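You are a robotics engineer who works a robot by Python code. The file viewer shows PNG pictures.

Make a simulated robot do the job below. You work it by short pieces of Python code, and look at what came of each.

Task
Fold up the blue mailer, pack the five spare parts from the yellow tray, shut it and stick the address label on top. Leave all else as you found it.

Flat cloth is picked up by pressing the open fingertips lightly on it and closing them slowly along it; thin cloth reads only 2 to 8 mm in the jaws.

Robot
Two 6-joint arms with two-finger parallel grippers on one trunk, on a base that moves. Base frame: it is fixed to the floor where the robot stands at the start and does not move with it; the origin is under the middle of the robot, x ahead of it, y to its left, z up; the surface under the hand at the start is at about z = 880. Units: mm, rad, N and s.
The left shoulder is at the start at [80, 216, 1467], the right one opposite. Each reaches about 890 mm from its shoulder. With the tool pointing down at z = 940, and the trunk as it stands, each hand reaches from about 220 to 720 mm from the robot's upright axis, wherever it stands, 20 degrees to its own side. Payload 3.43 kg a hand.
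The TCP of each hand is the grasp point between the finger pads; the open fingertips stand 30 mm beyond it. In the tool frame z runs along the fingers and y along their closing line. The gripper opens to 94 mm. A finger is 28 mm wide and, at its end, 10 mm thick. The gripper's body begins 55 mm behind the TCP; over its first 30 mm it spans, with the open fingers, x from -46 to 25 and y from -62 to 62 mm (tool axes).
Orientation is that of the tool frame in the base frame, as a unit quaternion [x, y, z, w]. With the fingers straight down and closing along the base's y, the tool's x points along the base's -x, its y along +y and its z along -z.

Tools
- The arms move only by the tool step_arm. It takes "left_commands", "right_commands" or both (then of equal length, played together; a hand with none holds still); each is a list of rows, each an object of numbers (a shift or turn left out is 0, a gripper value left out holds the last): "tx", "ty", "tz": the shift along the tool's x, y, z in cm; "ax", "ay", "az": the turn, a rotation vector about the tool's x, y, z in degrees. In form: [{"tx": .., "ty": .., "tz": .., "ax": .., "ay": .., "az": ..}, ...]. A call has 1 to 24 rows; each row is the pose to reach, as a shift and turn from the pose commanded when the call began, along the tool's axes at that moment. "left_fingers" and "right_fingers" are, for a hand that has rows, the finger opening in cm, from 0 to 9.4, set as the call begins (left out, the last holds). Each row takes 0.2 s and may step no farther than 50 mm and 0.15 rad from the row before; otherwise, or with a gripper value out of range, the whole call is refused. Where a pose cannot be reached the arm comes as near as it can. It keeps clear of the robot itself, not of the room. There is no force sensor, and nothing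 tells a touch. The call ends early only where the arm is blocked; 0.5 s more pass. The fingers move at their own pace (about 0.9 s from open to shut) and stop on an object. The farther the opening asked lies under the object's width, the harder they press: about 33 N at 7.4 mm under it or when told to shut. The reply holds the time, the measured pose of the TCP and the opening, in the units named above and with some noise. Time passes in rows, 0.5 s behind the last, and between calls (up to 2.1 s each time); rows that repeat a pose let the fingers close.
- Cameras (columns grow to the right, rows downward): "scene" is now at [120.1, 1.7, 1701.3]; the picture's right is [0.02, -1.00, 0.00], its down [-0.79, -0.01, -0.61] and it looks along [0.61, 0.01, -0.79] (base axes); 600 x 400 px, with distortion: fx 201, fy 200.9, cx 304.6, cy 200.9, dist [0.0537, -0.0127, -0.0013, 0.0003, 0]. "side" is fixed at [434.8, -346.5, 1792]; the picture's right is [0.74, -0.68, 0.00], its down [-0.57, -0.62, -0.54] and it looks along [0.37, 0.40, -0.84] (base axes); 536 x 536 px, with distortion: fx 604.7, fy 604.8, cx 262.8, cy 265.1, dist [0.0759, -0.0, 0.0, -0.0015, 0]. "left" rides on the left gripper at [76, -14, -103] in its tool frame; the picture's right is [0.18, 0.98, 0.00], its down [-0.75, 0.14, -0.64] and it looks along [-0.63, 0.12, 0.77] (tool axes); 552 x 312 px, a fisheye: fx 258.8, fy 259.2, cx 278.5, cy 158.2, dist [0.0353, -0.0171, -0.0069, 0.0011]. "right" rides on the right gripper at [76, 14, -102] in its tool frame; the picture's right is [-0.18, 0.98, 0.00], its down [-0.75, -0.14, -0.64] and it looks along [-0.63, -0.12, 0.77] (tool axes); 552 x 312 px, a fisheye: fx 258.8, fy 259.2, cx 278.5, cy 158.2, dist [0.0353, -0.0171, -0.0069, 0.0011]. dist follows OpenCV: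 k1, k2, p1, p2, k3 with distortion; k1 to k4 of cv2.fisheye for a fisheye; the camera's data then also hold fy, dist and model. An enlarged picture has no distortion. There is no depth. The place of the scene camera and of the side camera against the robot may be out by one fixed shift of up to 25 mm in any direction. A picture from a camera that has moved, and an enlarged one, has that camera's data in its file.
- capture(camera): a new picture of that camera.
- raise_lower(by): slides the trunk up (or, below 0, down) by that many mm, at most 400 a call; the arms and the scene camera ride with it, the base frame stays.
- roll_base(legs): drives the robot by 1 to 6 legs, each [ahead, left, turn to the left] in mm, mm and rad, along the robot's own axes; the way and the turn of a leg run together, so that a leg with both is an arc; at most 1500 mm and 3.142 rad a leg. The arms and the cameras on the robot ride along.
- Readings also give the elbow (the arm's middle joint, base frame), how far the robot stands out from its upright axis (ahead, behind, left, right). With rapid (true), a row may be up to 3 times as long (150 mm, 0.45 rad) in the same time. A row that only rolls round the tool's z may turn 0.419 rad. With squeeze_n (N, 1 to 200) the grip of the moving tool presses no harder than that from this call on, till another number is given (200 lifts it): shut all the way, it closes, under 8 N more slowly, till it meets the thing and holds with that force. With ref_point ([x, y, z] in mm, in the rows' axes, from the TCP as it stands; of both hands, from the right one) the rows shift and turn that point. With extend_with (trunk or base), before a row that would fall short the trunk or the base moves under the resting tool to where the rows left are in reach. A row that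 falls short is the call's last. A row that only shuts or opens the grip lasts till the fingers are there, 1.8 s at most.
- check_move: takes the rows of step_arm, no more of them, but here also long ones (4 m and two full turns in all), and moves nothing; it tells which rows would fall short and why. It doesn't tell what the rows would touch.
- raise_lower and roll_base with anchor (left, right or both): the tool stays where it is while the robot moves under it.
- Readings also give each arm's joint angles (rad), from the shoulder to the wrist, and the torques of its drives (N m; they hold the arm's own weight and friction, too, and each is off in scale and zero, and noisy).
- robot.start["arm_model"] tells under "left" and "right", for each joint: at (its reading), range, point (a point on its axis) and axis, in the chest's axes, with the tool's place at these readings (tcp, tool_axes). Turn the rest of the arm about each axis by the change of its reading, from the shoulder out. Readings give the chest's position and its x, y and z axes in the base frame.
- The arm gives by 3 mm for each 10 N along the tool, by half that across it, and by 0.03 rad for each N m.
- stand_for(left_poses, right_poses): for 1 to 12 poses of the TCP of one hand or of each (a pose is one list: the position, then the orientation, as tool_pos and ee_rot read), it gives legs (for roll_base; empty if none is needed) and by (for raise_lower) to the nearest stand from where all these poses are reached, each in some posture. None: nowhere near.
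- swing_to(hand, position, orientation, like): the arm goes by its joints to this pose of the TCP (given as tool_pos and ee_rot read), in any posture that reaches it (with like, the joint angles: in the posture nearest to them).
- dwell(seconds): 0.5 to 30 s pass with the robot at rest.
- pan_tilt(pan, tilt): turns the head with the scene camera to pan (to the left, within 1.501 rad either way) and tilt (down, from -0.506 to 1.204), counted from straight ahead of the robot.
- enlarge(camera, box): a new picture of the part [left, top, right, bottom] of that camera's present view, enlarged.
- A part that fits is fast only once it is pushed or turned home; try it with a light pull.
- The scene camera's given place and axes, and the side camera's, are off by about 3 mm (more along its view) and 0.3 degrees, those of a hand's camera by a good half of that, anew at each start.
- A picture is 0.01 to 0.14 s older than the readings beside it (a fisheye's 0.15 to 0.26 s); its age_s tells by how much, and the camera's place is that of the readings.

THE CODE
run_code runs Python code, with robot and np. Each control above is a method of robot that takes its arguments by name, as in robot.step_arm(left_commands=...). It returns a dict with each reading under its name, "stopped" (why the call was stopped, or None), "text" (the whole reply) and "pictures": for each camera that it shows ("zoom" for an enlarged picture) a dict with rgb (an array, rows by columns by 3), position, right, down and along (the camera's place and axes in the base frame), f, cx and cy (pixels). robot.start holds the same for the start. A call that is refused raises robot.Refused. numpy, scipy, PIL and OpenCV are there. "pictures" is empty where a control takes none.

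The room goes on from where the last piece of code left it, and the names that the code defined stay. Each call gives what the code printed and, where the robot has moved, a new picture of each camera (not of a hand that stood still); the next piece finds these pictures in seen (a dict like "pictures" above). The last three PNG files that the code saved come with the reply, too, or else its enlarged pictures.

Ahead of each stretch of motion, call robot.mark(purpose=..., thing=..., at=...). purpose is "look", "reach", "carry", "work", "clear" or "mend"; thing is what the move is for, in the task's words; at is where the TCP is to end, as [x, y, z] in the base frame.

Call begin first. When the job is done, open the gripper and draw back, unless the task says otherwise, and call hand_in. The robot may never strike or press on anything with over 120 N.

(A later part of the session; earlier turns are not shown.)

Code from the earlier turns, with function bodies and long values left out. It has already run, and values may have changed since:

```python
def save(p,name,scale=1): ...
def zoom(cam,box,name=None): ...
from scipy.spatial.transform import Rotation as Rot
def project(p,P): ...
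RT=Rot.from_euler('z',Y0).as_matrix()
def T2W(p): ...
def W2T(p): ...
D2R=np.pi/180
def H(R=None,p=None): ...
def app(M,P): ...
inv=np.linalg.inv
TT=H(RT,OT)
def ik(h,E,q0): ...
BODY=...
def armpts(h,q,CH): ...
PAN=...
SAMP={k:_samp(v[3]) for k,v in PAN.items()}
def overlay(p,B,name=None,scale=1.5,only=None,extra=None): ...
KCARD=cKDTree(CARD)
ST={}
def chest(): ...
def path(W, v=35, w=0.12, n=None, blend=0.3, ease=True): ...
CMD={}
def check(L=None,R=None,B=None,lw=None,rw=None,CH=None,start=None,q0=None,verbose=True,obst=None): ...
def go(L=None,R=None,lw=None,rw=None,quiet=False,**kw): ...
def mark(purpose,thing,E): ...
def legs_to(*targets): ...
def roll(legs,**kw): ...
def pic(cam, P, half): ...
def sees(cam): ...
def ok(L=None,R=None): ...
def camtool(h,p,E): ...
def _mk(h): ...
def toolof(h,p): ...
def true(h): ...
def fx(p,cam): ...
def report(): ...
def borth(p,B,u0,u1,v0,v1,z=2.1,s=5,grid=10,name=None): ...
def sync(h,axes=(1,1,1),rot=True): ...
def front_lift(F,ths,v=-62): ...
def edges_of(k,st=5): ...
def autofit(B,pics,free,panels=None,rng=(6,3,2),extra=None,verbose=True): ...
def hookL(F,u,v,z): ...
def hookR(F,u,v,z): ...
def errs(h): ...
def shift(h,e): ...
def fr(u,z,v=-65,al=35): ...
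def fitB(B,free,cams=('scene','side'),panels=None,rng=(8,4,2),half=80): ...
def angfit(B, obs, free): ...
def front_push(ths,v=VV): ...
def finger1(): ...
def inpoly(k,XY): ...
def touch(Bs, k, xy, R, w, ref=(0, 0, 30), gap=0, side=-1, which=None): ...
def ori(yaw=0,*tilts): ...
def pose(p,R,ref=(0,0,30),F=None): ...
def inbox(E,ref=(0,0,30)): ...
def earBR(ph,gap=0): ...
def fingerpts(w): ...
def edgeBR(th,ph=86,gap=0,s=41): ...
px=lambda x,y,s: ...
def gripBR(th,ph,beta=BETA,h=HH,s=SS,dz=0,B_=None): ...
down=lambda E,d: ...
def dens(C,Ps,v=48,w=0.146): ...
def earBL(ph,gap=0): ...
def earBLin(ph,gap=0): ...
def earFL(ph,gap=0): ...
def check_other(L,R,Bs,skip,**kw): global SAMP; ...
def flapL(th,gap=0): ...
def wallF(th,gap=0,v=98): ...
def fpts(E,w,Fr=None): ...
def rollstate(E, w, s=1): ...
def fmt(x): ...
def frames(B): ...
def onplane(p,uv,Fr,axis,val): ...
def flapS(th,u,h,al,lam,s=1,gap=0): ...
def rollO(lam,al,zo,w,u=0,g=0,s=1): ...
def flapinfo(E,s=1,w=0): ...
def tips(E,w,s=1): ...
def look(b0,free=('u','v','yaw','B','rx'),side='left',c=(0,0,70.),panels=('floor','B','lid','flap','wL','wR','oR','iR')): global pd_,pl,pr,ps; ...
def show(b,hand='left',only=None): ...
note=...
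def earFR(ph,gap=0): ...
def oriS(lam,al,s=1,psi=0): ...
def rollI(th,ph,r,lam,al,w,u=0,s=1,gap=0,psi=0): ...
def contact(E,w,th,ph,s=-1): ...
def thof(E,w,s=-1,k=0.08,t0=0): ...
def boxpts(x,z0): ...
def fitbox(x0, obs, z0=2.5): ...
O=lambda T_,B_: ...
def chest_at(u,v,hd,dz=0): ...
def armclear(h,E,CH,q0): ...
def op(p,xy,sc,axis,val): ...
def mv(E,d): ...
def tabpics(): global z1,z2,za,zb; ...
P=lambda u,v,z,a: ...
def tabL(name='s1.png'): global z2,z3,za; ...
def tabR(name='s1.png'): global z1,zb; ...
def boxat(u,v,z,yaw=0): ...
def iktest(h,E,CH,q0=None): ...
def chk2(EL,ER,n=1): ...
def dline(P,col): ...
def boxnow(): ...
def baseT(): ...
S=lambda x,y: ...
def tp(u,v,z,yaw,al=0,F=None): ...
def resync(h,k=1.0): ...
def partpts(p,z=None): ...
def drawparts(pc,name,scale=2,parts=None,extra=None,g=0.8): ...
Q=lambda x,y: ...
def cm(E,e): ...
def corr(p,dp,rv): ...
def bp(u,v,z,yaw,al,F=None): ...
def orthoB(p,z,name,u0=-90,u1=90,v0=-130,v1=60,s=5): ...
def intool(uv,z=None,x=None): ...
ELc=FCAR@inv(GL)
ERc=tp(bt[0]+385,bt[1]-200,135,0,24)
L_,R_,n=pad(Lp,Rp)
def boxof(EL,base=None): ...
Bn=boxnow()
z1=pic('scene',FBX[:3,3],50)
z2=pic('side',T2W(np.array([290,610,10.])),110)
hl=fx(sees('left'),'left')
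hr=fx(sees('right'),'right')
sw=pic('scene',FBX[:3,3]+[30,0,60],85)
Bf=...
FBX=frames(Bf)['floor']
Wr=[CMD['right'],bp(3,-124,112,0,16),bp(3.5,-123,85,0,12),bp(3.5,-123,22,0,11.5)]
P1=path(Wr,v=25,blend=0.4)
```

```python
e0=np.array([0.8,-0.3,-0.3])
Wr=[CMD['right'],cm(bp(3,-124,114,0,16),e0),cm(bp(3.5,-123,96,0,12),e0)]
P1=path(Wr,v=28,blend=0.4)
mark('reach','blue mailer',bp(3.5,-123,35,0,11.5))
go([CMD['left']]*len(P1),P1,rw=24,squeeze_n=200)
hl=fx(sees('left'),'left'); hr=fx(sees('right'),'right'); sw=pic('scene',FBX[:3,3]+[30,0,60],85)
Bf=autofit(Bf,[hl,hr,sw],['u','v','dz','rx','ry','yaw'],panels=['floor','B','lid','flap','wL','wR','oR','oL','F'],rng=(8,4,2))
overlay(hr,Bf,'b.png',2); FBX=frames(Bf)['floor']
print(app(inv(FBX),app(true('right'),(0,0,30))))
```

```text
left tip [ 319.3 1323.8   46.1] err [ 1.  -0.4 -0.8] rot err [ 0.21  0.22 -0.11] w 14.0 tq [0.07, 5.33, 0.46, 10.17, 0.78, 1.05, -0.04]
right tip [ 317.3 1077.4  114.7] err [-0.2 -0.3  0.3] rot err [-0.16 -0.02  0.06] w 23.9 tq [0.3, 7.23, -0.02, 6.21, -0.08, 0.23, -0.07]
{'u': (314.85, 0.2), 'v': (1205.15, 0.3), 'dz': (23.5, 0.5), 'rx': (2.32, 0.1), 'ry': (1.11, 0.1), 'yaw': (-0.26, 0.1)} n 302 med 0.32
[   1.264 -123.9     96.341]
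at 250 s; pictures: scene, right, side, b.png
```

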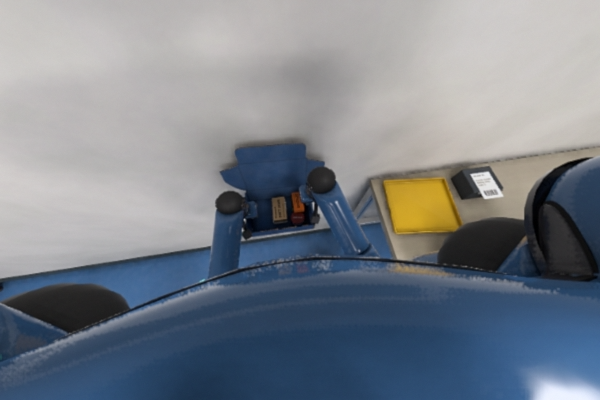

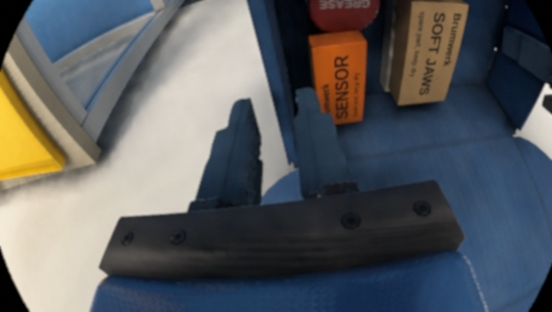

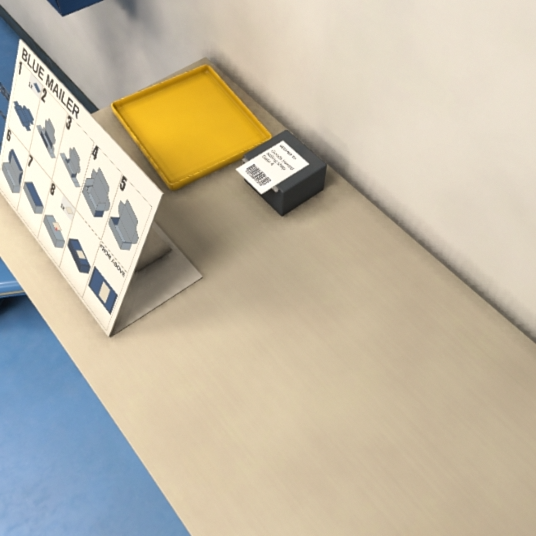

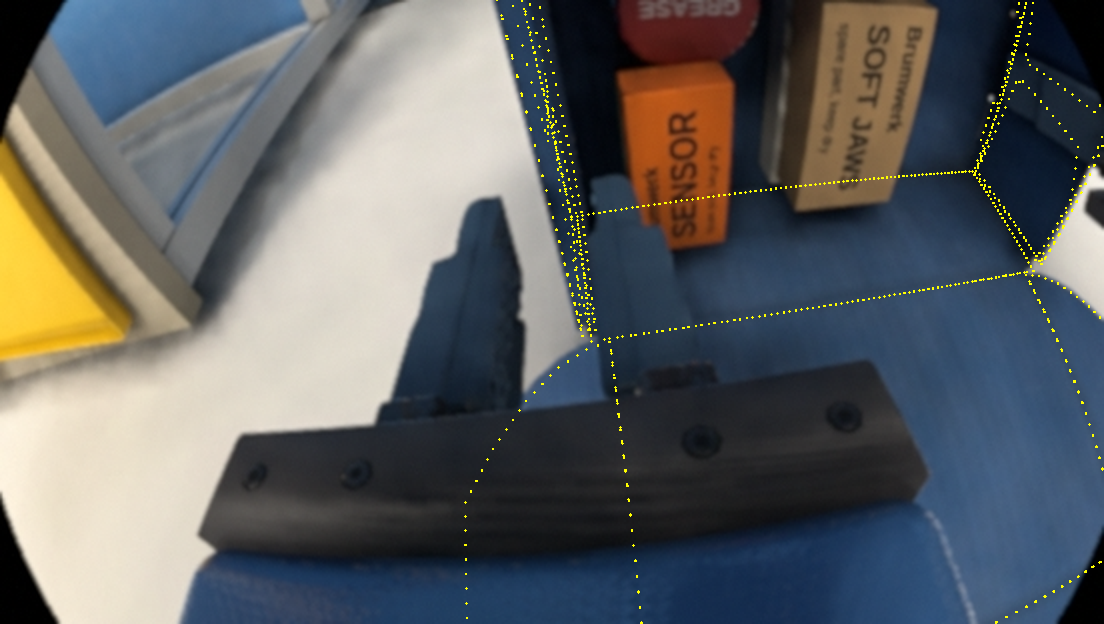

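```python
e0=np.array([-0.1,-0.3,0.2])
E=cm(bp(3.5,-123.2,35,0,11.5),e0)
go(None,path([CMD['right'],E],v=22),quiet=True)
print(errs('right'))
go(None,[CMD['right']],rw=0)
piv=app(FBX,(0,123,50))
D=H(None,piv)@H(Rot.from_rotvec(RT@np.array([-2.1*D2R,0,0])).as_matrix(),[0,0,0])@H(None,-piv)
E=D@CMD['right']
mark('carry','blue mailer',E)
go(None,path([CMD['right'],E],n=2))
hl=fx(sees('left'),'left'); hr=fx(sees('right'),'right'); sw=pic('scene',FBX[:3,3]+[30,0,60],85)
Bf=autofit(dict(Bf,rx=0.3,dz=28),[hl,hr,sw],['u','v','dz','rx','ry','yaw'],panels=['floor','B','lid','flap','wL','wR','oR','oL','F'],rng=(8,4,2))
overlay(sw,Bf,'b.png',1.5); FBX=frames(Bf)['floor']
for h in CMD: print(app(inv(FBX),app(true(h),(0,0,30))))
```

```text
[[ 1.833  0.644 -1.995]
 [ 1.108 -0.732 -1.703]
 [ 1.412  0.371 -1.004]]
left tip [ 319.1 1324.3   45.8] err [ 0.8  0.1 -1.1] rot err [ 0.25  0.23 -0.16] w 14.0 tq [-0.85, 6.7, 1.27, 10.11, 1.14, 1.21, 0.0]
right tip [ 320.3 1080.8   52.4] err [ 1.8 -0.1 -0.8] rot err [-0.04 -0.08  0.13] w 12.9 tq [0.05, 6.57, -0.41, 6.3, 0.04, 0.37, -0.04]
left tip [ 320.2 1324.    47.2] err [ 1.9 -0.1  0.3] rot err [-0.6   0.29 -0.24] w 13.0 tq [-0.01, 4.89, 0.66, 9.69, 0.91, 1.27, -0.05]
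right tip [ 319.3 1079.    60.5] err [ 0.9 -1.2 -1.7] rot err [0.12 0.1  0.06] w 12.9 tq [-1.12, 8.53, 0.22, 7.25, 0.18, 0.19, -0.04]
{'u': (313.97, 0.2), 'v': (1202.97, 0.3), 'dz': (30.1, 0.5), 'rx': (0.34, 0.1), 'ry': (0.99, 0.1), 'yaw': (-0.32, 0.1)} n 281 med 0.28
[  5.237 121.18   16.468]
[   5.54  -123.752   31.255]
at 253 s; pictures: scene, right, side, b.png
```

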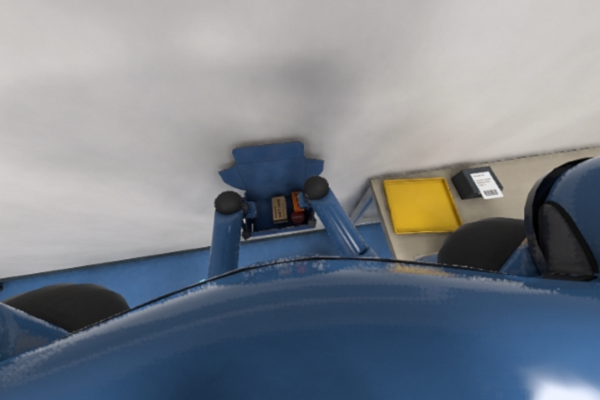

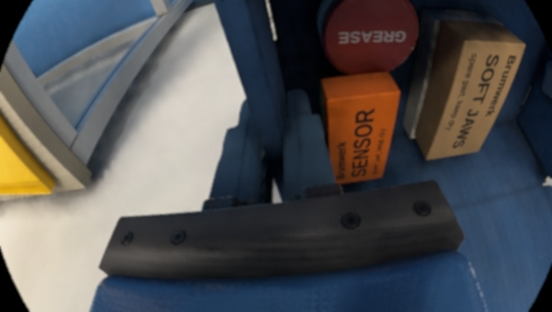

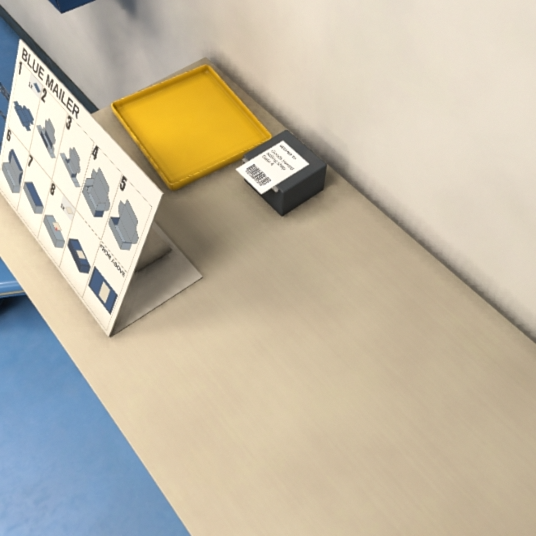

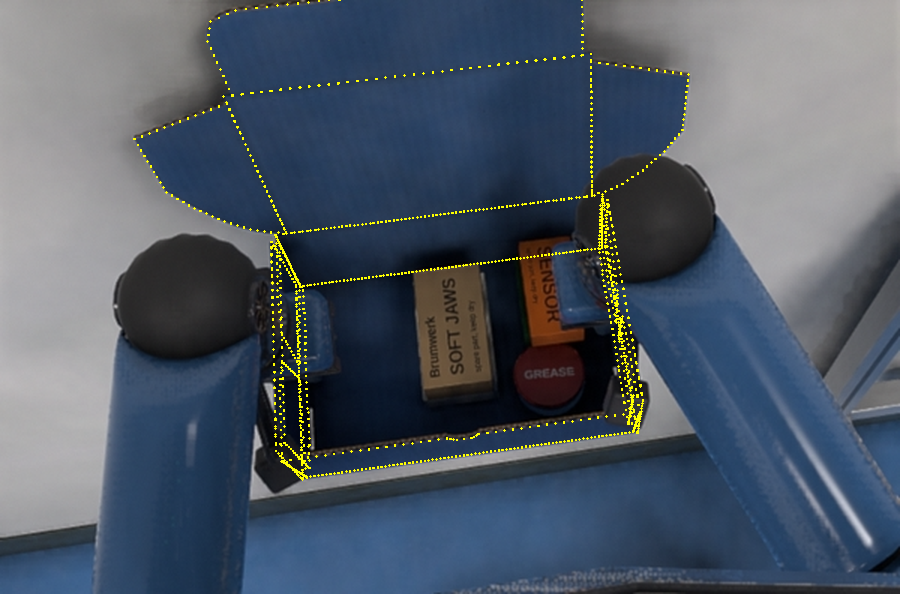

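```python
GCL=inv(CMD['left'])@FBX; GCR=inv(CMD['right'])@FBX
def toolin(p,zt,xt):
    zt=np.array(zt,float); zt/=np.linalg.norm(zt); xt=np.array(xt,float); xt-=zt*(xt@zt); xt/=np.linalg.norm(xt)
    Rm=np.c_[xt,np.cross(zt,xt),zt]; return H(Rm,np.array(p,float)-30*zt)
def wingT(sg,s,d,be,back=0,n=0):
    c,s_=np.cos(be*D2R),np.sin(be*D2R); zt=-np.array([c,sg*s_,0])
    return toolin(np.array([155.3+s,sg*(115.5+d),1.0+n])-back*zt,zt,[-s_,sg*c,0])
def flapT(f,ins,ga=0,back=0):
    zt=np.array([-np.sin(ga*D2R),np.cos(ga*D2R),0])
    return toolin(np.array([310.5+f,-110.3+ins,1.0])-back*zt,zt,[1,0,0])
B0=dict(Bf,u=80,v=-60,dz=0,rx=0,ry=0,yaw=0,lid=0,flap=0,wL=0,wR=0)
print({k:B0.get(k) for k in('B','lid','flap','wL','wR')})
def seqtest(h,Es,CH,q0):
    out=[]; q=np.array(q0)
    prev=None
    for E in Es:
        sub=[E] if prev is None else path([prev,E],v=30,w=0.12)
        for X in sub: q,err,mg=ik(h,inv(CH)@X,q)[:3]
        prev=E; out.append((np.round(q[[0,1,3,4,5,6]],2).tolist(),round(float(err),1),round(float(np.min(np.array(mg)[[0,1,3,4,5,6]] if len(np.atleast_1d(mg))==7 else mg)),2)))
    return out
for ahead,dz in ((560,0),(600,0)):
    CH=chest_at(80-ahead,-60,0,dz); print('ahead',ahead,dz)
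    F0=frames(B0)['floor']
    Es=[F0@inv(GCR),frames(B0)['flap']@flapT(34,16)]+[frames(dict(B0,flap=a))['flap']@flapT(34,16) for a in(50,105)]+[frames(dict(B0,wR=a,lid=l))['wR']@wingT(-1,90,40,42) for a,l in((0,0),(48,0),(96,0),(96,25),(96,52))]
    for o in seqtest('right',Es,CH,ST['right_joint angles']): print(' R',o)
    Es=[F0@inv(GCL)]+[frames(dict(B0,wL=a,lid=l))['wL']@wingT(1,90,40,42) for a,l in((0,0),(48,0),(96,0),(96,25),(96,52))]
    for o in seqtest('left',Es,CH,ST['left_joint angles']): print(' L',o)
```

```text
{'B': 84.6, 'lid': 0, 'flap': 0, 'wL': 0, 'wR': 0}
ahead 560 0
 R ([-0.21, 0.26, 1.48, -0.04, -1.55, 0.21], 0.0, 0.46)
 R ([0.19, 0.84, 0.51, 1.53, -1.76, 1.44], 0.0, 0.25)
 R ([0.2, 0.69, 0.77, 1.55, -1.77, 0.67], 0.0, 0.24)
 R ([0.2, 0.68, 0.68, 1.53, -1.77, -0.38], 0.0, 0.24)
 R ([0.16, 0.78, 0.87, 0.73, -1.8, -1.58], 0.0, 0.2)
 R ([0.07, 0.3, 1.71, 0.5, -1.55, -0.67], 0.0, 0.46)
 R ([-0.3, 0.23, 1.84, -0.24, -1.47, 0.35], 0.0, 0.54)
 R ([-0.39, -0.1, 1.91, -0.55, -0.86, 0.66], 0.0, 0.66)
 R ([-0.47, -0.19, 1.53, -1.89, -0.57, 2.03], 0.0, 0.96)
 L ([-0.21, 0.24, 1.45, -0.04, -1.48, 0.22], 0.0, 0.53)
 L ([0.16, 0.78, 0.87, 0.73, -1.8, -1.58], 0.0, 0.2)
 L ([0.07, 0.3, 1.71, 0.5, -1.55, -0.67], 0.0, 0.46)
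 L ([-0.3, 0.23, 1.84, -0.24, -1.47, 0.35], 0.0, 0.54)
 L ([-0.39, -0.1, 1.91, -0.55, -0.86, 0.66], 0.0, 0.66)
 L ([-0.47, -0.19, 1.53, -1.89, -0.57, 2.03], 0.0, 0.96)
ahead 600 0
 R ([-0.19, 0.38, 1.31, -0.04, -1.49, 0.19], 0.0, 0.51)
 R ([0.18, 0.93, 0.37, 1.52, -1.74, 1.39], 29.5, 0.26)
 R ([0.19, 0.9, 0.37, 1.51, -1.75, 0.49], 10.5, 0.26)
 R ([0.19, 0.86, 0.37, 1.5, -1.75, -0.52], 17.2, 0.26)
 R ([0.15, 1.12, 0.18, 0.71, -1.54, -1.8], 1.0, 0.15)
 R ([0.07, 1.64, -1.11, 1.46, -0.5, -2.1], 0.0, -1.14)
 R ([-0.27, 1.68, -1.26, 4.06, -0.29, -3.74], 0.0, -1.29)
 R ([-0.35, 1.45, -1.36, 3.59, -1.0, -3.14], 0.0, -1.4)
 R ([-0.41, 1.04, -1.01, 3.62, -1.51, -3.08], 0.0, -1.04)
 L ([-0.19, 0.36, 1.28, -0.04, -1.42, 0.21], 0.0, 0.58)
 L ([0.15, 1.09, 0.25, 0.71, -1.56, -1.78], 0.9, 0.22)
 L ([0.07, 0.41, 1.54, 0.5, -1.5, -0.69], 0.0, 0.51)
 L ([-0.27, 0.32, 1.69, -0.23, -1.42, 0.34], 0.0, 0.59)
 L ([-0.35, -0.0, 1.8, -0.51, -0.84, 0.61], 0.0, 0.77)
 L ([-0.41, -0.09, 1.44, -1.92, -0.51, 2.06], 0.0, 0.94)
at 253 s; pictures: none, as the robot has not moved
```

```python
bt=baseT()
def strad(F,u,v,z,tilt,sg):
    # tool pointing down-forward by tilt, closing direction in the u-z plane; camera to the side sg
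    t=tilt*D2R; return F@toolin([u,v,z],[np.sin(t),0,-np.cos(t)],[0,sg,0])
for ahead in (500,530):
    Bv=dict(B0,u=bt[0]+ahead,v=bt[1]); F0=frames(Bv)['floor']; print('ahead',ahead)
    ER=[F0@inv(GCR),tp(0,-200,200,40,40,F0),frames(Bv)['flap']@flapT(34,16)]+[frames(dict(Bv,flap=a))['flap']@flapT(34,16) for a in(50,105)]+[frames(dict(Bv,wR=a,lid=l))['wR']@wingT(-1,90,40,42) for a,l in((0,0),(32,0),(64,0),(96,0),(96,25),(96,40),(96,52))]
    EL=[F0@inv(GCL),tp(0,200,200,-40,30,F0)]+[frames(Bv)['wL']@wingT(1,90,40,42,back=60)]*3+[frames(dict(Bv,wL=a,lid=l))['wL']@wingT(1,90,40,42) for a,l in((0,0),(32,0),(64,0),(96,0),(96,25),(96,40),(96,52))]
    print(chk2(EL,ER))
    CH=chest()
    for o in seqtest('right',ER+[strad(F0,-20,0,190,35,-1),strad(F0,-42,0,100,27,-1)],CH,ST['right_joint angles']): print(' R',o)
```

```text
ahead 500
left hand would fall short: row 3, 4, 5, 6 (row 3: joint 5 at its end (1 is at the shoulder); short by 27.0 mm and 0.227 rad; another posture of the arm reaches the last pose; with extend_with the robot looks for a place from whic
 R ([-0.24, 0.1, 1.7, -0.05, -1.6, 0.24], 0.0, 0.4)
 R ([0.26, -0.0, 2.2, 0.56, -1.72, -0.73], 0.0, 0.28)
 R ([0.21, 0.54, 1.05, 1.58, -1.78, 1.69], 0.0, 0.22)
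 R ([0.22, 0.45, 1.17, 1.58, -1.79, 0.85], 0.0, 0.21)
 R ([0.23, 0.43, 1.11, 1.56, -1.8, -0.2], 0.0, 0.21)
 R ([0.18, 0.56, 1.26, 0.77, -1.94, -1.47], 0.0, 0.06)
 R ([0.16, 0.27, 1.75, 0.66, -1.73, -0.93], 0.0, 0.27)
 R ([-0.04, 0.07, 2.03, 0.28, -1.51, -0.33], 0.0, 0.5)
 R ([-0.34, 0.08, 2.03, -0.27, -1.52, 0.38], 0.0, 0.48)
 R ([-0.48, -0.25, 2.05, -0.64, -0.9, 0.76], 0.0, 0.52)
 R ([-0.55, -0.34, 1.87, -1.23, -0.65, 1.38], 0.0, 0.69)
 R ([-0.59, -0.33, 1.65, -1.84, -0.69, 2.01], 0.0, 0.82)
 R ([-0.68, 0.07, 2.12, -0.37, -1.69, -1.03], 0.0, 0.32)
 R ([-0.67, 0.01, 1.95, -0.29, -1.58, -0.96], 0.0, 0.43)
ahead 530
right hand would fall short: row 3, 4 (row 3: joint 5 at its end (1 is at the shoulder); short by 116.0 mm and 2.199 rad; another posture of the arm reaches the last pose; with extend_with the robot looks for a place from which th
 R ([-0.22, 0.18, 1.6, -0.05, -1.58, 0.22], 0.0, 0.43)
 R ([0.24, 0.07, 2.11, 0.55, -1.7, -0.73], 0.0, 0.3)
 R ([0.2, 0.66, 0.84, 1.56, -1.77, 1.6], 0.0, 0.23)
 R ([0.21, 0.56, 1.0, 1.57, -1.78, 0.78], 0.0, 0.22)
 R ([0.22, 0.54, 0.93, 1.55, -1.79, -0.27], 0.0, 0.22)
 R ([0.17, 0.66, 1.09, 0.75, -1.88, -1.52], 0.0, 0.12)
 R ([0.15, 0.34, 1.64, 0.65, -1.7, -0.95], 0.0, 0.31)
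 R ([-0.03, 0.15, 1.93, 0.28, -1.49, -0.34], 0.0, 0.51)
 R ([-0.32, 0.15, 1.94, -0.26, -1.5, 0.36], 0.0, 0.51)
 R ([-0.43, -0.18, 1.98, -0.59, -0.88, 0.7], 0.0, 0.58)
 R ([-0.49, -0.27, 1.82, -1.18, -0.6, 1.31], 0.0, 0.75)
 R ([-0.52, -0.26, 1.6, -1.86, -0.62, 2.02], 0.0, 0.89)
 R ([-0.63, 0.13, 2.05, -0.35, -1.66, -1.06], 0.0, 0.35)
 R ([-0.62, 0.07, 1.88, -0.27, -1.56, -1.0], 0.0, 0.45)
at 253 s; pictures: scene, side
```

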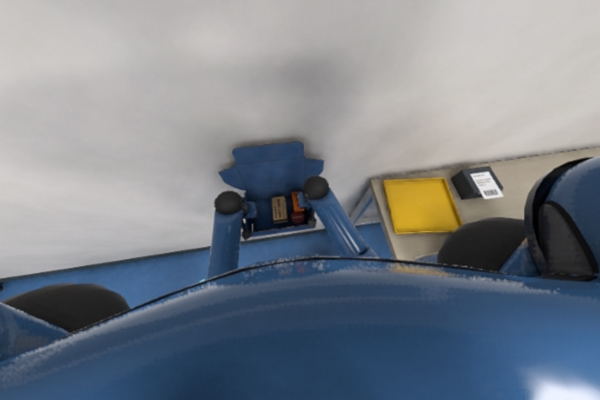

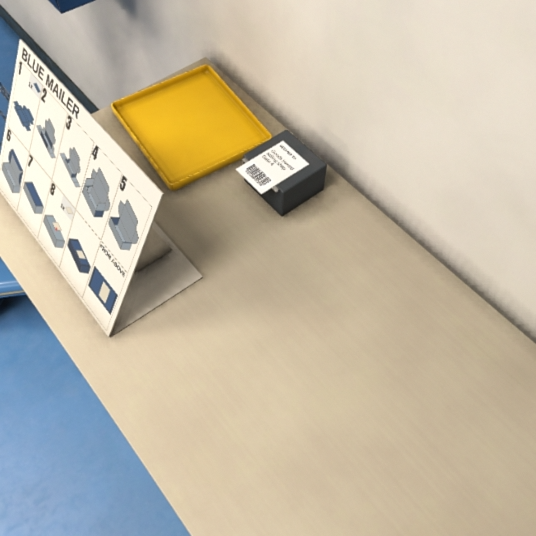

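```python
F0=frames(B0)['floor']
def closing_R(Bv,be=42):
    F0=frames(Bv)['floor']
    return [F0@inv(GCR),tp(0,-140,110,15,25,F0),frames(Bv)['flap']@flapT(34,16,back=45),frames(Bv)['flap']@flapT(34,16)]+[frames(dict(Bv,flap=a))['flap']@flapT(34,16) for a in(50,105)]+[frames(Bv)['wR']@wingT(-1,90,80,be)]+[frames(dict(Bv,wR=a,lid=l))['wR']@wingT(-1,90,40,be) for a,l in((0,0),(32,0),(64,0),(96,0),(96,25),(96,40),(96,52))]+[strad(F0,-20,0,190,35,-1),strad(F0,-42,0,100,27,-1)]
for ahead in (480,510,540):
  for dz in (0,50,100):
    CH=chest_at(80-ahead,-60,0,dz)
    o=seqtest('right',closing_R(B0),CH,ST['right_joint angles'])
    print(ahead,dz,'err',max(x[1] for x in o),'elbow',min(x[0][2] for x in o),max(x[0][2] for x in o),'j6',[round(x[0][4],2) for x in o])
```

```text
480 0 err 0.0 elbow 1.1 2.17 j6 [-1.61, -1.57, -1.88, -1.79, -1.8, -1.81, -2.01, -1.98, -1.75, -1.52, -1.54, -0.91, -0.69, -0.75, -1.71, -1.59]
480 50 err 0.0 elbow 0.88 2.07 j6 [-1.46, -1.41, -1.87, -1.79, -1.8, -1.81, -1.9, -1.87, -1.63, -1.36, -1.38, -0.79, -0.66, -0.8, -1.55, -1.44]
480 100 err 0.0 elbow 0.52 1.94 j6 [-1.3, -1.26, -1.85, -1.78, -1.79, -1.79, -1.78, -1.75, -1.51, -1.21, -1.23, -0.69, -0.66, -0.88, -1.41, -1.29]
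510 0 err 0.0 elbow 0.91 2.1 j6 [-1.59, -1.57, -1.86, -1.78, -1.79, -1.79, -1.96, -1.92, -1.72, -1.5, -1.51, -0.89, -0.63, -0.67, -1.68, -1.57]
510 50 err 0.0 elbow 0.62 2.0 j6 [-1.44, -1.41, -1.85, -1.78, -1.79, -1.79, -1.84, -1.81, -1.6, -1.35, -1.36, -0.77, -0.59, -0.72, -1.53, -1.42]
510 100 err 17.7 elbow -1.44 1.74 j6 [-1.28, -1.26, -1.81, -1.75, -1.73, -1.74, -1.24, -1.17, -0.66, -0.54, -0.53, -1.18, -1.43, -1.54, -0.56, -0.4]
540 0 err 0.0 elbow 0.64 2.02 j6 [-1.57, -1.56, -1.84, -1.77, -1.78, -1.78, -1.88, -1.86, -1.68, -1.48, -1.49, -0.87, -0.58, -0.6, -1.65, -1.55]
540 50 err 12.5 elbow -1.49 1.8 j6 [-1.41, -1.4, -1.81, -1.74, -1.77, -1.77, -1.3, -1.23, -0.67, -0.46, -0.45, -1.14, -1.43, -1.58, -0.48, -0.35]
540 100 err 42.4 elbow -1.37 1.65 j6 [-1.25, -1.25, -1.8, -1.74, -1.74, -1.74, -1.42, -1.31, -0.68, -0.47, -0.45, -1.11, -1.36, -1.48, -0.5, -0.34]
at 253 s; pictures: none, as the robot has not moved
```

```python
sd=fx(sees('side'),'side')
for c in ((-10,-70),(40,-70),(60,-50)):
    print(c,project(sd,np.array([T2W(np.array([c[0]+a,c[1]+b,z])) for a,b,z in((-88,-127,0),(-88,127,0),(88,-127,0),(-88,-127,78),(100,-181,200),(108,-110,300))])).round(0).tolist())
# swept clearance of mailer and hands against the card on the way
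bt=baseT(); C0=chest_at(bt[0],bt[1],0)
pts=np.vstack([app(frames(Bf)[k],SAMP[k][::7]) for k in PAN]+[app(CMD[h],BODY[h]) for h in CMD]+[armpts(h,np.array(ST[h+'_joint angles']),chest()) for h in CMD])
way=[(bt[0],bt[1]),(-583,1127),(-684,640),(-684,200),(-520,-60)]
for a,b in zip(way,way[1:]):
    dm=1e9
    for t in np.linspace(0,1,20):
        u,v=np.array(a)+(np.array(b)-np.array(a))*t
        dm=min(dm,KCARD.query(app(chest_at(u,v,0)@inv(C0),pts))[0].min())
    print(a,b,round(dm))
print(min(W2T(q)[2] for q in pts))
print(legs_to(*[(u,v,0) for u,v in way[1:]]))
```

```text
(-10, -70) [[308.0, 594.0], [198.0, 442.0], [400.0, 505.0], [312.0, 587.0], [476.0, 501.0], [455.0, 418.0]]
(40, -70) [[336.0, 567.0], [225.0, 422.0], [425.0, 483.0], [342.0, 559.0], [505.0, 473.0], [487.0, 389.0]]
(60, -50) [[336.0, 544.0], [228.0, 404.0], [424.0, 463.0], [342.0, 534.0], [502.0, 448.0], [484.0, 365.0]]
(np.float64(-75.0), np.float64(1163.0)) (-583, 1127) 164
(-583, 1127) (-684, 640) 71
(-684, 640) (-684, 200) 105
(-684, 200) (-520, -60) 55
28.974503812303166
[[-508.9, -33.3, -0.0051], [-101.0, -487.0, 0.0], [-0.0, -440.0, 0.0], [164.0, -260.0, 0.0]]
at 253 s; pictures: none, as the robot has not moved
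```

```python
legs=legs_to((-583,1127,0),(-690,640,0),(-690,150,0),(-505,-60,0)); print(legs)
mark('carry','blue mailer',boxat(35,-60,0)@inv(GCL))
r=roll(legs)
print(baseT())
note(robot.pan_tilt(pan=0.0,tilt=0.95))
```

```text
[[-508.9, -33.3, -0.0051], [-107.0, -487.0, 0.0], [-0.0, -490.0, 0.0], [185.0, -210.0, 0.0]]
None base [109.9, -150.3, -0.081] [-520.033  -48.231  586.   ]
left tip [-125.2  112.7   46.5] err [ 0.2  2.3 -1.1] rot err [-0.43  0.32 -0.3 ] w 13.0 tq [0.23, 5.42, 0.73, 10.0, 0.91, 1.31, -0.1]
right tip [-128.1 -133.2   62.1] err [-1.8  0.4 -1.2] rot err [0.04 0.14 0.09] w 12.9 tq [-1.46, 7.36, 0.07, 6.92, -0.02, 0.22, -0.03]
[-520.   -48.2   -0.2]
at 265 s; pictures: scene, right, left, side
```

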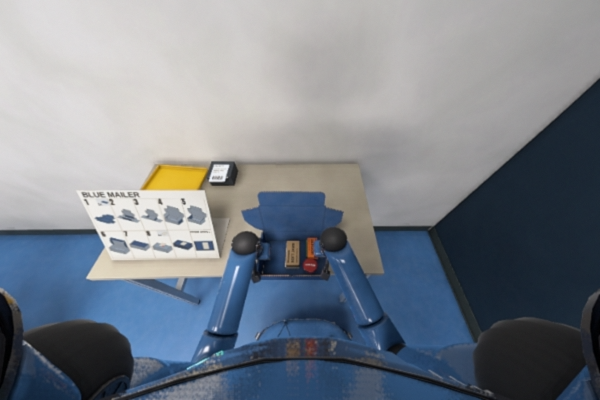

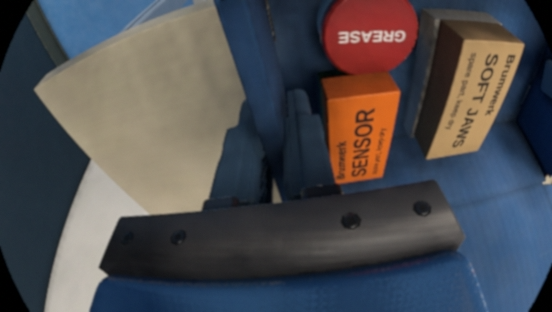

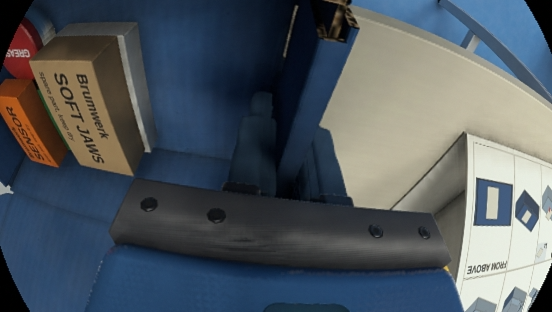

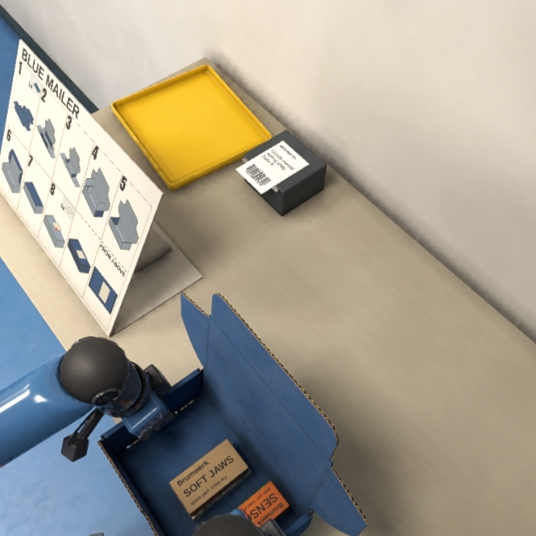

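```python
def fitbox(Bg,free=('u','v','dz','rx','ry','yaw'),panels=('floor','B','lid','flap','wL','wR','oR','oL','F'),hands=('left','right'),rng=(8,4,2),c=(20,0,90)):
    F=frames(Bg)['floor']; ps=[fx(sees(h),h) for h in hands]+[pic('scene',app(F,c),75),pic('side',app(F,c),170)]
    return autofit(Bg,ps,list(free),panels=list(panels),rng=rng),ps
X=inv(TT)@CMD['left']@GCL; e=Rot.from_matrix(X[:3,:3]).as_euler('xyz',degrees=True)
Bg=dict(Bf,u=X[0,3],v=X[1,3],dz=X[2,3],yaw=e[2],rx=e[0],ry=e[1]); print({k:round(float(Bg[k]),2) for k in('u','v','dz','rx','ry','yaw')})
Bf,ps=fitbox(Bg); overlay(ps[3],Bf,'a.png',1.5); overlay(ps[2],Bf,'b.png',1.5)
Bm={k:(Bf[k]+Bg[k])/2 if k in('u','v','dz','rx','ry','yaw') else Bf[k] for k in Bf}
FBX=frames(Bm)['floor']; GCL=inv(CMD['left'])@FBX; GCR=inv(CMD['right'])@FBX
Fp=path([FBX,boxat(-5,-56,24),boxat(20,-60,4)],v=24,blend=0.4)
L_=[F@inv(GCL) for F in Fp]; R_=[F@inv(GCR) for F in Fp]
print([W2T(F[:3,3]).round(0).tolist() for F in Fp],ok(L_,R_))
```

```text
{'u': -130.22, 'v': -10.75, 'dz': 31.01, 'rx': 0.25, 'ry': 0.92, 'yaw': -0.57}
{'u': (-129.99, 0.2), 'v': (-11.16, 0.2), 'dz': (26.34, 0.4), 'rx': (0.22, 0.1), 'ry': (0.98, 0.1), 'yaw': (-0.52, 0.1)} n 362 med 0.5
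[[-118.0, -15.0, 28.0], [-96.0, -23.0, 27.0], [-74.0, -31.0, 26.0], [-52.0, -39.0, 25.0], [-30.0, -46.0, 22.0], [-8.0, -53.0, 18.0], [13.0, -59.0, 10.0], [20.0, -60.0, 4.0]] True
at 265 s; pictures: scene, side, a.png, b.png
```

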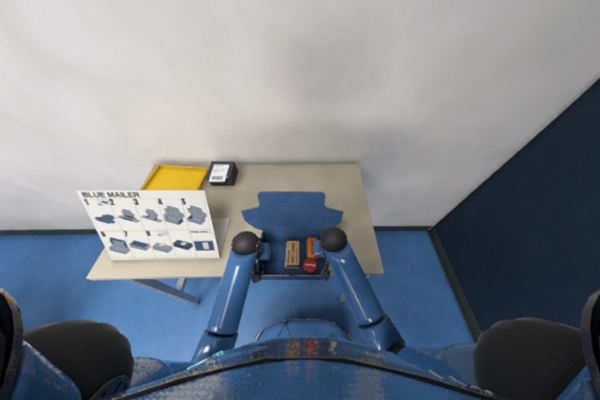

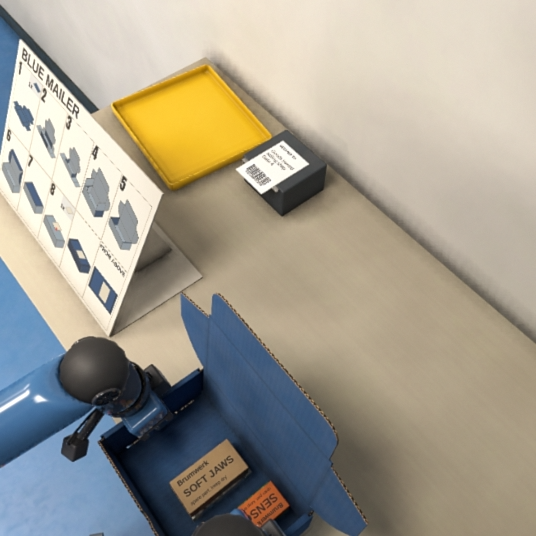

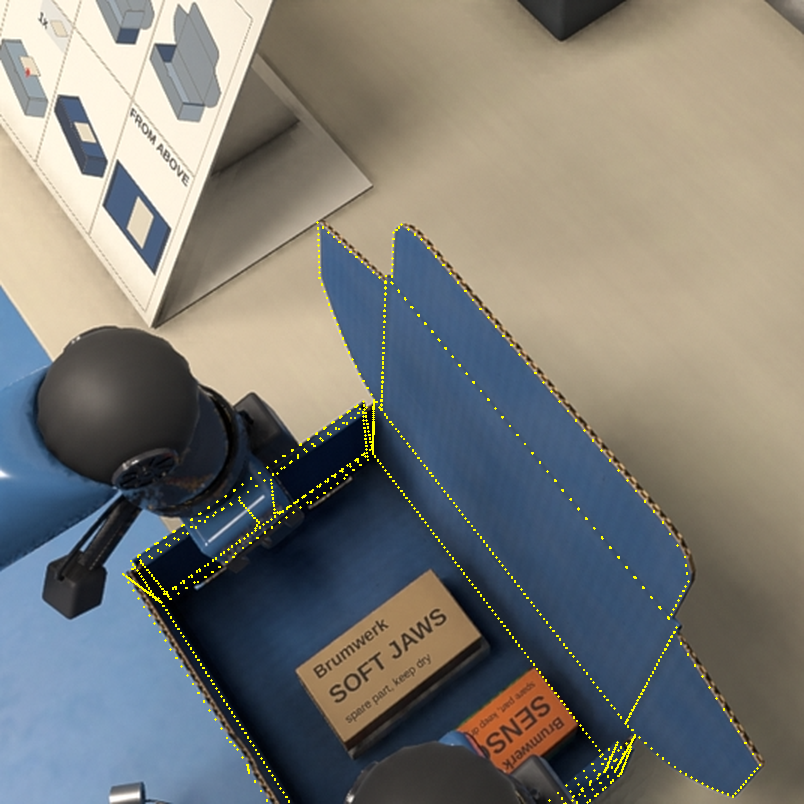

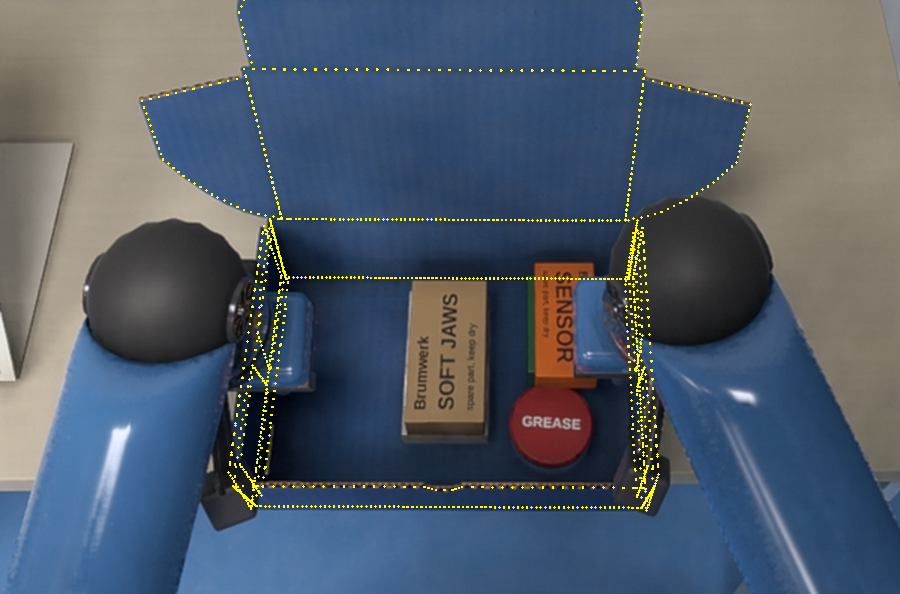

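```python
Fp=path([FBX,boxat(5,-58,22),boxat(20,-60,8),boxat(20,-60,1.0)],v=22,blend=0.4)
L_=[F@inv(GCL) for F in Fp]; R_=[F@inv(GCR) for F in Fp]
print([W2T(F[:3,3]).round(0).tolist() for F in Fp])
mark('carry','blue mailer',L_[-1])
go(L_,R_)
print(errs('left'),errs('right'))
Bf,ps=fitbox(dict(Bf,u=20,v=-60,dz=0,rx=0,ry=0,yaw=0)); overlay(ps[3],Bf,'a.png',1.5)
save(fx(zoom('left',[130,0,440,200]),'left'),'b.png')
```

```text
[[-119.0, -15.0, 28.0], [-99.0, -22.0, 27.0], [-79.0, -29.0, 26.0], [-59.0, -35.0, 25.0], [-39.0, -42.0, 23.0], [-20.0, -49.0, 21.0], [0.0, -55.0, 18.0], [17.0, -60.0, 9.0], [20.0, -60.0, 1.0]]
left tip [22.4 61.1 21.6] err [-0.8 -0.4  2.1] rot err [-0.55  0.28 -0.06] w 13.0 tq [2.24, 11.47, 0.76, 8.68, -0.4, 0.76, -0.11]
right tip [  25.5 -183.6   36.1] err [ 1.1 -1.2 -0.1] rot err [0.24 0.1  0.28] w 12.9 tq [1.2, 9.7, 0.21, 4.74, -0.73, -0.26, -0.08]
[[ 0.043 -1.754  0.928]
 [-0.633 -0.508  0.289]
 [-0.662 -0.136  2.085]] [[-0.387 -1.316 -0.129]
 [ 1.351 -1.525  0.67 ]
 [ 1.195 -1.347 -0.071]]
{'u': (19.82, 0.2), 'v': (-61.01, 0.2), 'dz': (-0.02, 0.4), 'rx': (-0.02, 0.1), 'ry': (0.15, 0.1), 'yaw': (0.19, 0.1)} n 443 med 0.47
at 268 s; pictures: scene, right, left, side, a.png, b.png
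```

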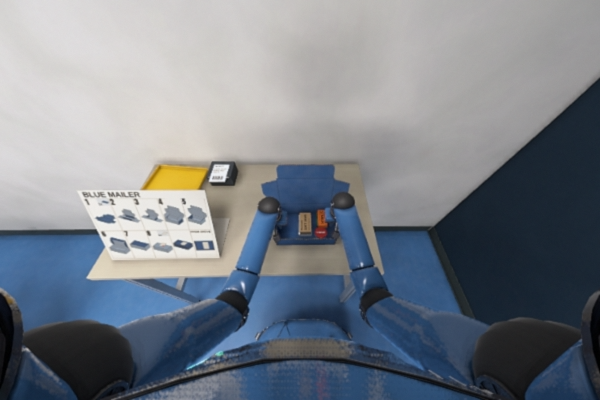

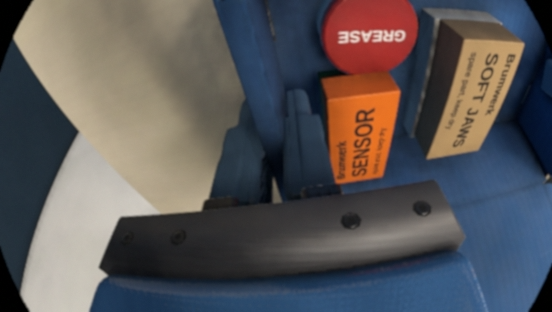

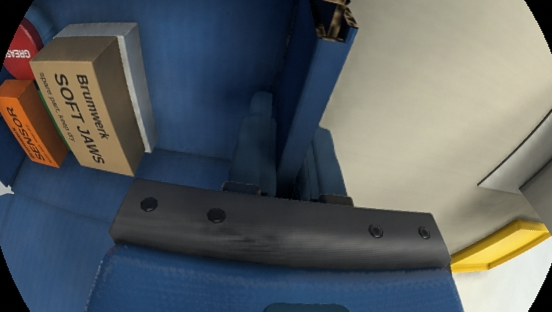

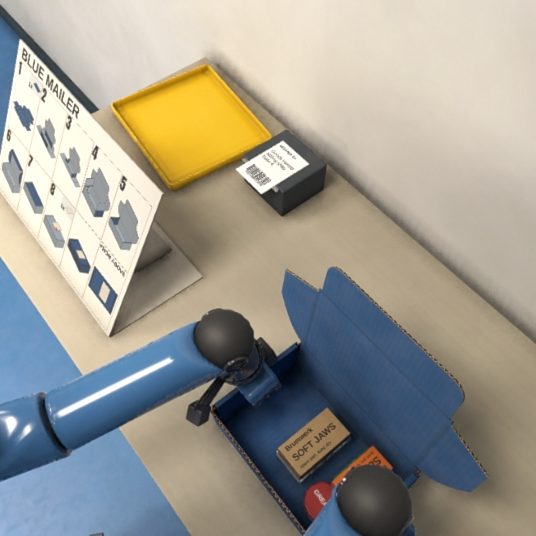

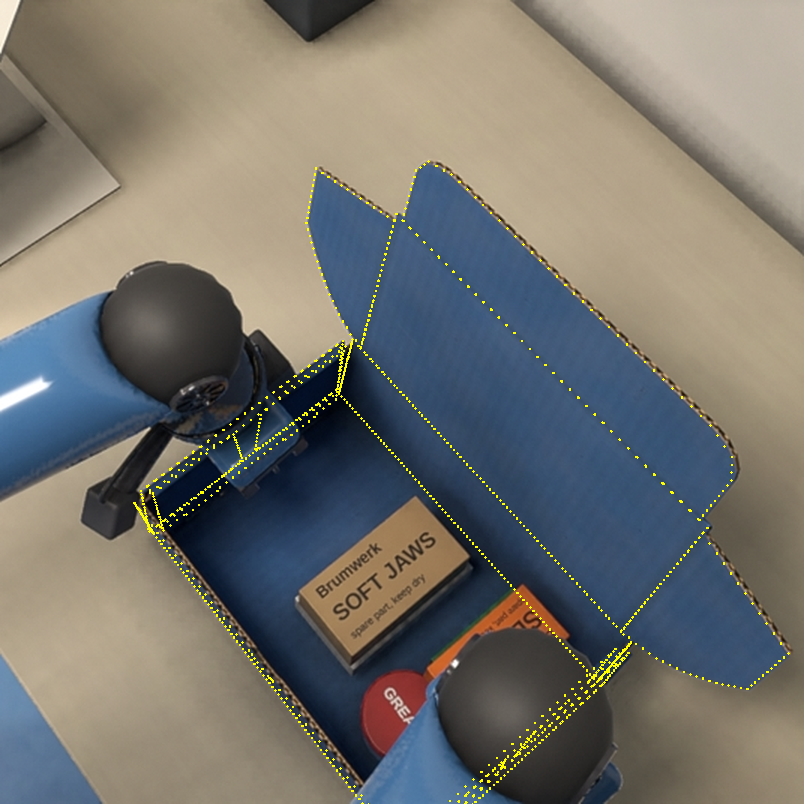

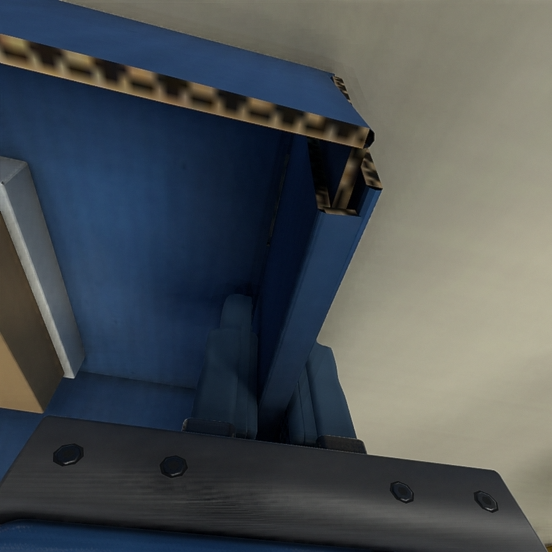

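```python
B=dict(Bf,dz=0,rx=0,ry=0,flap=0,wL=0,wR=0); FBX=FB=frames(B)['floor']; bt=baseT()
FL,INS,GA=38,28,22
WS,WD,BE=90,40,37
def lidp(Bm,s,v,n=0): return app(inv(frames(Bm)['floor'])@frames(Bm)['lid'],(155.3+s,v,-n))
def flapp(Bm,f,v,n=0): return app(inv(frames(Bm)['floor'])@frames(Bm)['flap'],(310.5+f,v,-n))
def seqR(Bv):
    F0=frames(Bv)['floor']
    return [tp(3,-123,90,0,11.5,F0),tp(10,-150,150,25,30,F0),frames(Bv)['flap']@flapT(FL,INS,GA,back=50),frames(Bv)['flap']@flapT(FL,INS,GA)]+[frames(dict(Bv,flap=a))['flap']@flapT(FL,INS,GA) for a in(50,104)]+[frames(dict(Bv,flap=100))['flap']@flapT(FL,INS,GA,back=60),frames(Bv)['wR']@wingT(-1,WS,WD+45,BE)]+[frames(dict(Bv,wR=a,lid=l))['wR']@wingT(-1,WS,WD,BE) for a,l in((0,0),(48,0),(95,0),(95,25),(95,50))]+[tp(-85,-15,200,0,40,F0),tp(-85,-15,140,0,25,F0),tp(-82,-15,82,0,15,F0)]
def seqL(Bv):
    F0=frames(Bv)['floor']
    return [tp(3,123,90,0,11.5,F0),frames(Bv)['wL']@wingT(1,WS,WD+45,BE)]+[frames(dict(Bv,wL=a,lid=l))['wL']@wingT(1,WS,WD,BE) for a,l in((0,0),(48,0),(95,0),(95,25),(95,50))]+[tp(-10,170,150,-30,60,F0),tp(20,60,165,-60,40,F0),tp(10,35,120,-80,40,F0),tp(-20,35,80,-60,30,F0)]
for dz in (0,40,70):
    CH=chest_at(bt[0],bt[1],bt[2],dz)
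    for h,sq in(('right',seqR),('left',seqL)):
        o=seqtest(h,sq(B),CH,ST[h+'_joint angles'])
        print(dz,h,'err',max(x[1] for x in o),'elbow',min(x[0][2] for x in o),max(x[0][2] for x in o),'j6',[round(x[0][4],2) for x in o])
```

```text
0 right err 0.0 elbow 0.97 2.26 j6 [-1.74, -1.6, -1.9, -1.82, -1.58, -1.41, -1.54, -1.9, -1.88, -1.66, -1.58, -0.96, -0.48, -1.62, -1.73, -1.72]
0 left err 0.0 elbow 1.02 2.03 j6 [-1.74, -1.9, -1.87, -1.64, -1.58, -0.99, -0.57, -1.02, -1.58, -1.62, -1.48]
40 right err 0.0 elbow 0.83 2.17 j6 [-1.62, -1.48, -1.86, -1.78, -1.55, -1.42, -1.54, -1.79, -1.78, -1.55, -1.46, -0.84, -0.49, -1.5, -1.6, -1.59]
40 left err 0.0 elbow 0.89 1.91 j6 [-1.62, -1.8, -1.77, -1.54, -1.47, -0.88, -0.57, -0.92, -1.48, -1.52, -1.37]
70 right err 0.0 elbow 0.68 2.1 j6 [-1.53, -1.39, -1.82, -1.74, -1.52, -1.43, -1.54, -1.7, -1.69, -1.47, -1.37, -0.76, -0.51, -1.41, -1.51, -1.5]
70 left err 0.0 elbow 0.77 1.82 j6 [-1.53, -1.71, -1.69, -1.45, -1.38, -0.8, -0.59, -0.86, -1.4, -1.45, -1.28]
at 268 s; pictures: none, as the robot has not moved
```

```python
M=frames(B)
WR=[CMD['right'],bp(4,-124,100,0,14),bp(25,-175,185,35,38),M['flap']@flapT(FL,INS,GA,back=75),M['flap']@flapT(FL,INS,GA,back=45)]
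WL=[CMD['left'],bp(4,123,100,0,14),bp(25,190,135,-45,28),M['wL']@wingT(1,WS,WD+50,BE)]
R_=path(WR,v=34,w=0.14,blend=0.4); L_=path(WL,n=len(R_),blend=0.4)
print(len(R_)); 
for a,b in zip(L_,R_): print(app(inv(FBX),app(a,(0,0,30))).round(0),app(inv(FBX),app(b,(0,0,30))).round(0))
check(L_,R_,B,lw=24,rw=24); print(ok(L_,R_))
```

```text
23
[  4. 123.  32.] [   4. -122.   54.]
[  4. 124.  55.] [   6. -128.   87.]
[  6. 129.  76.] [  11. -138.  114.]
[  9. 136.  89.] [  15. -147.  137.]
[ 11. 142. 100.] [  21. -156.  156.]
[ 13. 149. 109.] [  27. -159.  170.]
[ 15. 155. 116.] [  33. -162.  182.]
[ 18. 161. 120.] [  38. -164.  194.]
[ 22. 165. 123.] [  43. -165.  205.]
[ 26. 170. 126.] [  48. -166.  215.]
[ 30. 174. 130.] [  53. -166.  224.]
[ 35. 178. 133.] [  58. -166.  232.]
[ 39. 181. 136.] [  62. -164.  238.]
[ 44. 185. 139.] [  66. -162.  244.]
[ 49. 189. 143.] [  70. -160.  250.]
[ 54. 192. 146.] [  75. -157.  256.]
[ 60. 195. 149.] [  80. -154.  262.]
[ 66. 197. 152.] [  85. -151.  268.]
[ 72. 199. 155.] [  90. -149.  274.]
[ 79. 201. 159.] [  95. -145.  279.]
[ 86. 203. 162.] [ 101. -142.  285.]
[ 93. 205. 165.] [ 107. -134.  289.]
[ 95. 205. 166.] [ 107. -124.  286.]
n=23 left -dq -0.11@21; left body-box 31.55@0 iL; left body-z 109.12@0; left card 5.84@17; left fing-box 3.32@2 tL; left jointmargin 0.11@22 j5; left tip-z 28.99@0; right -dq -0.14@3; right body-box 51.98@0 lid; right fing-box 4.99@0 tR; right jointmargin -0.08@13 j5; right tip-z 51.39@0
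right hand would fall short: row 10, 11, 12, 13, 14, 15, 16, 17, 18, 19, 20, 21, 22, 23 (row 10: joint 5 at its end (1 is at the shoulder); short by 6.0 mm and 0.052 rad; another posture of the arm reaches the last pose; with extend_with the robot looks for a place from which the rows are in reach)
False
at 268 s; pictures: scene, side
```

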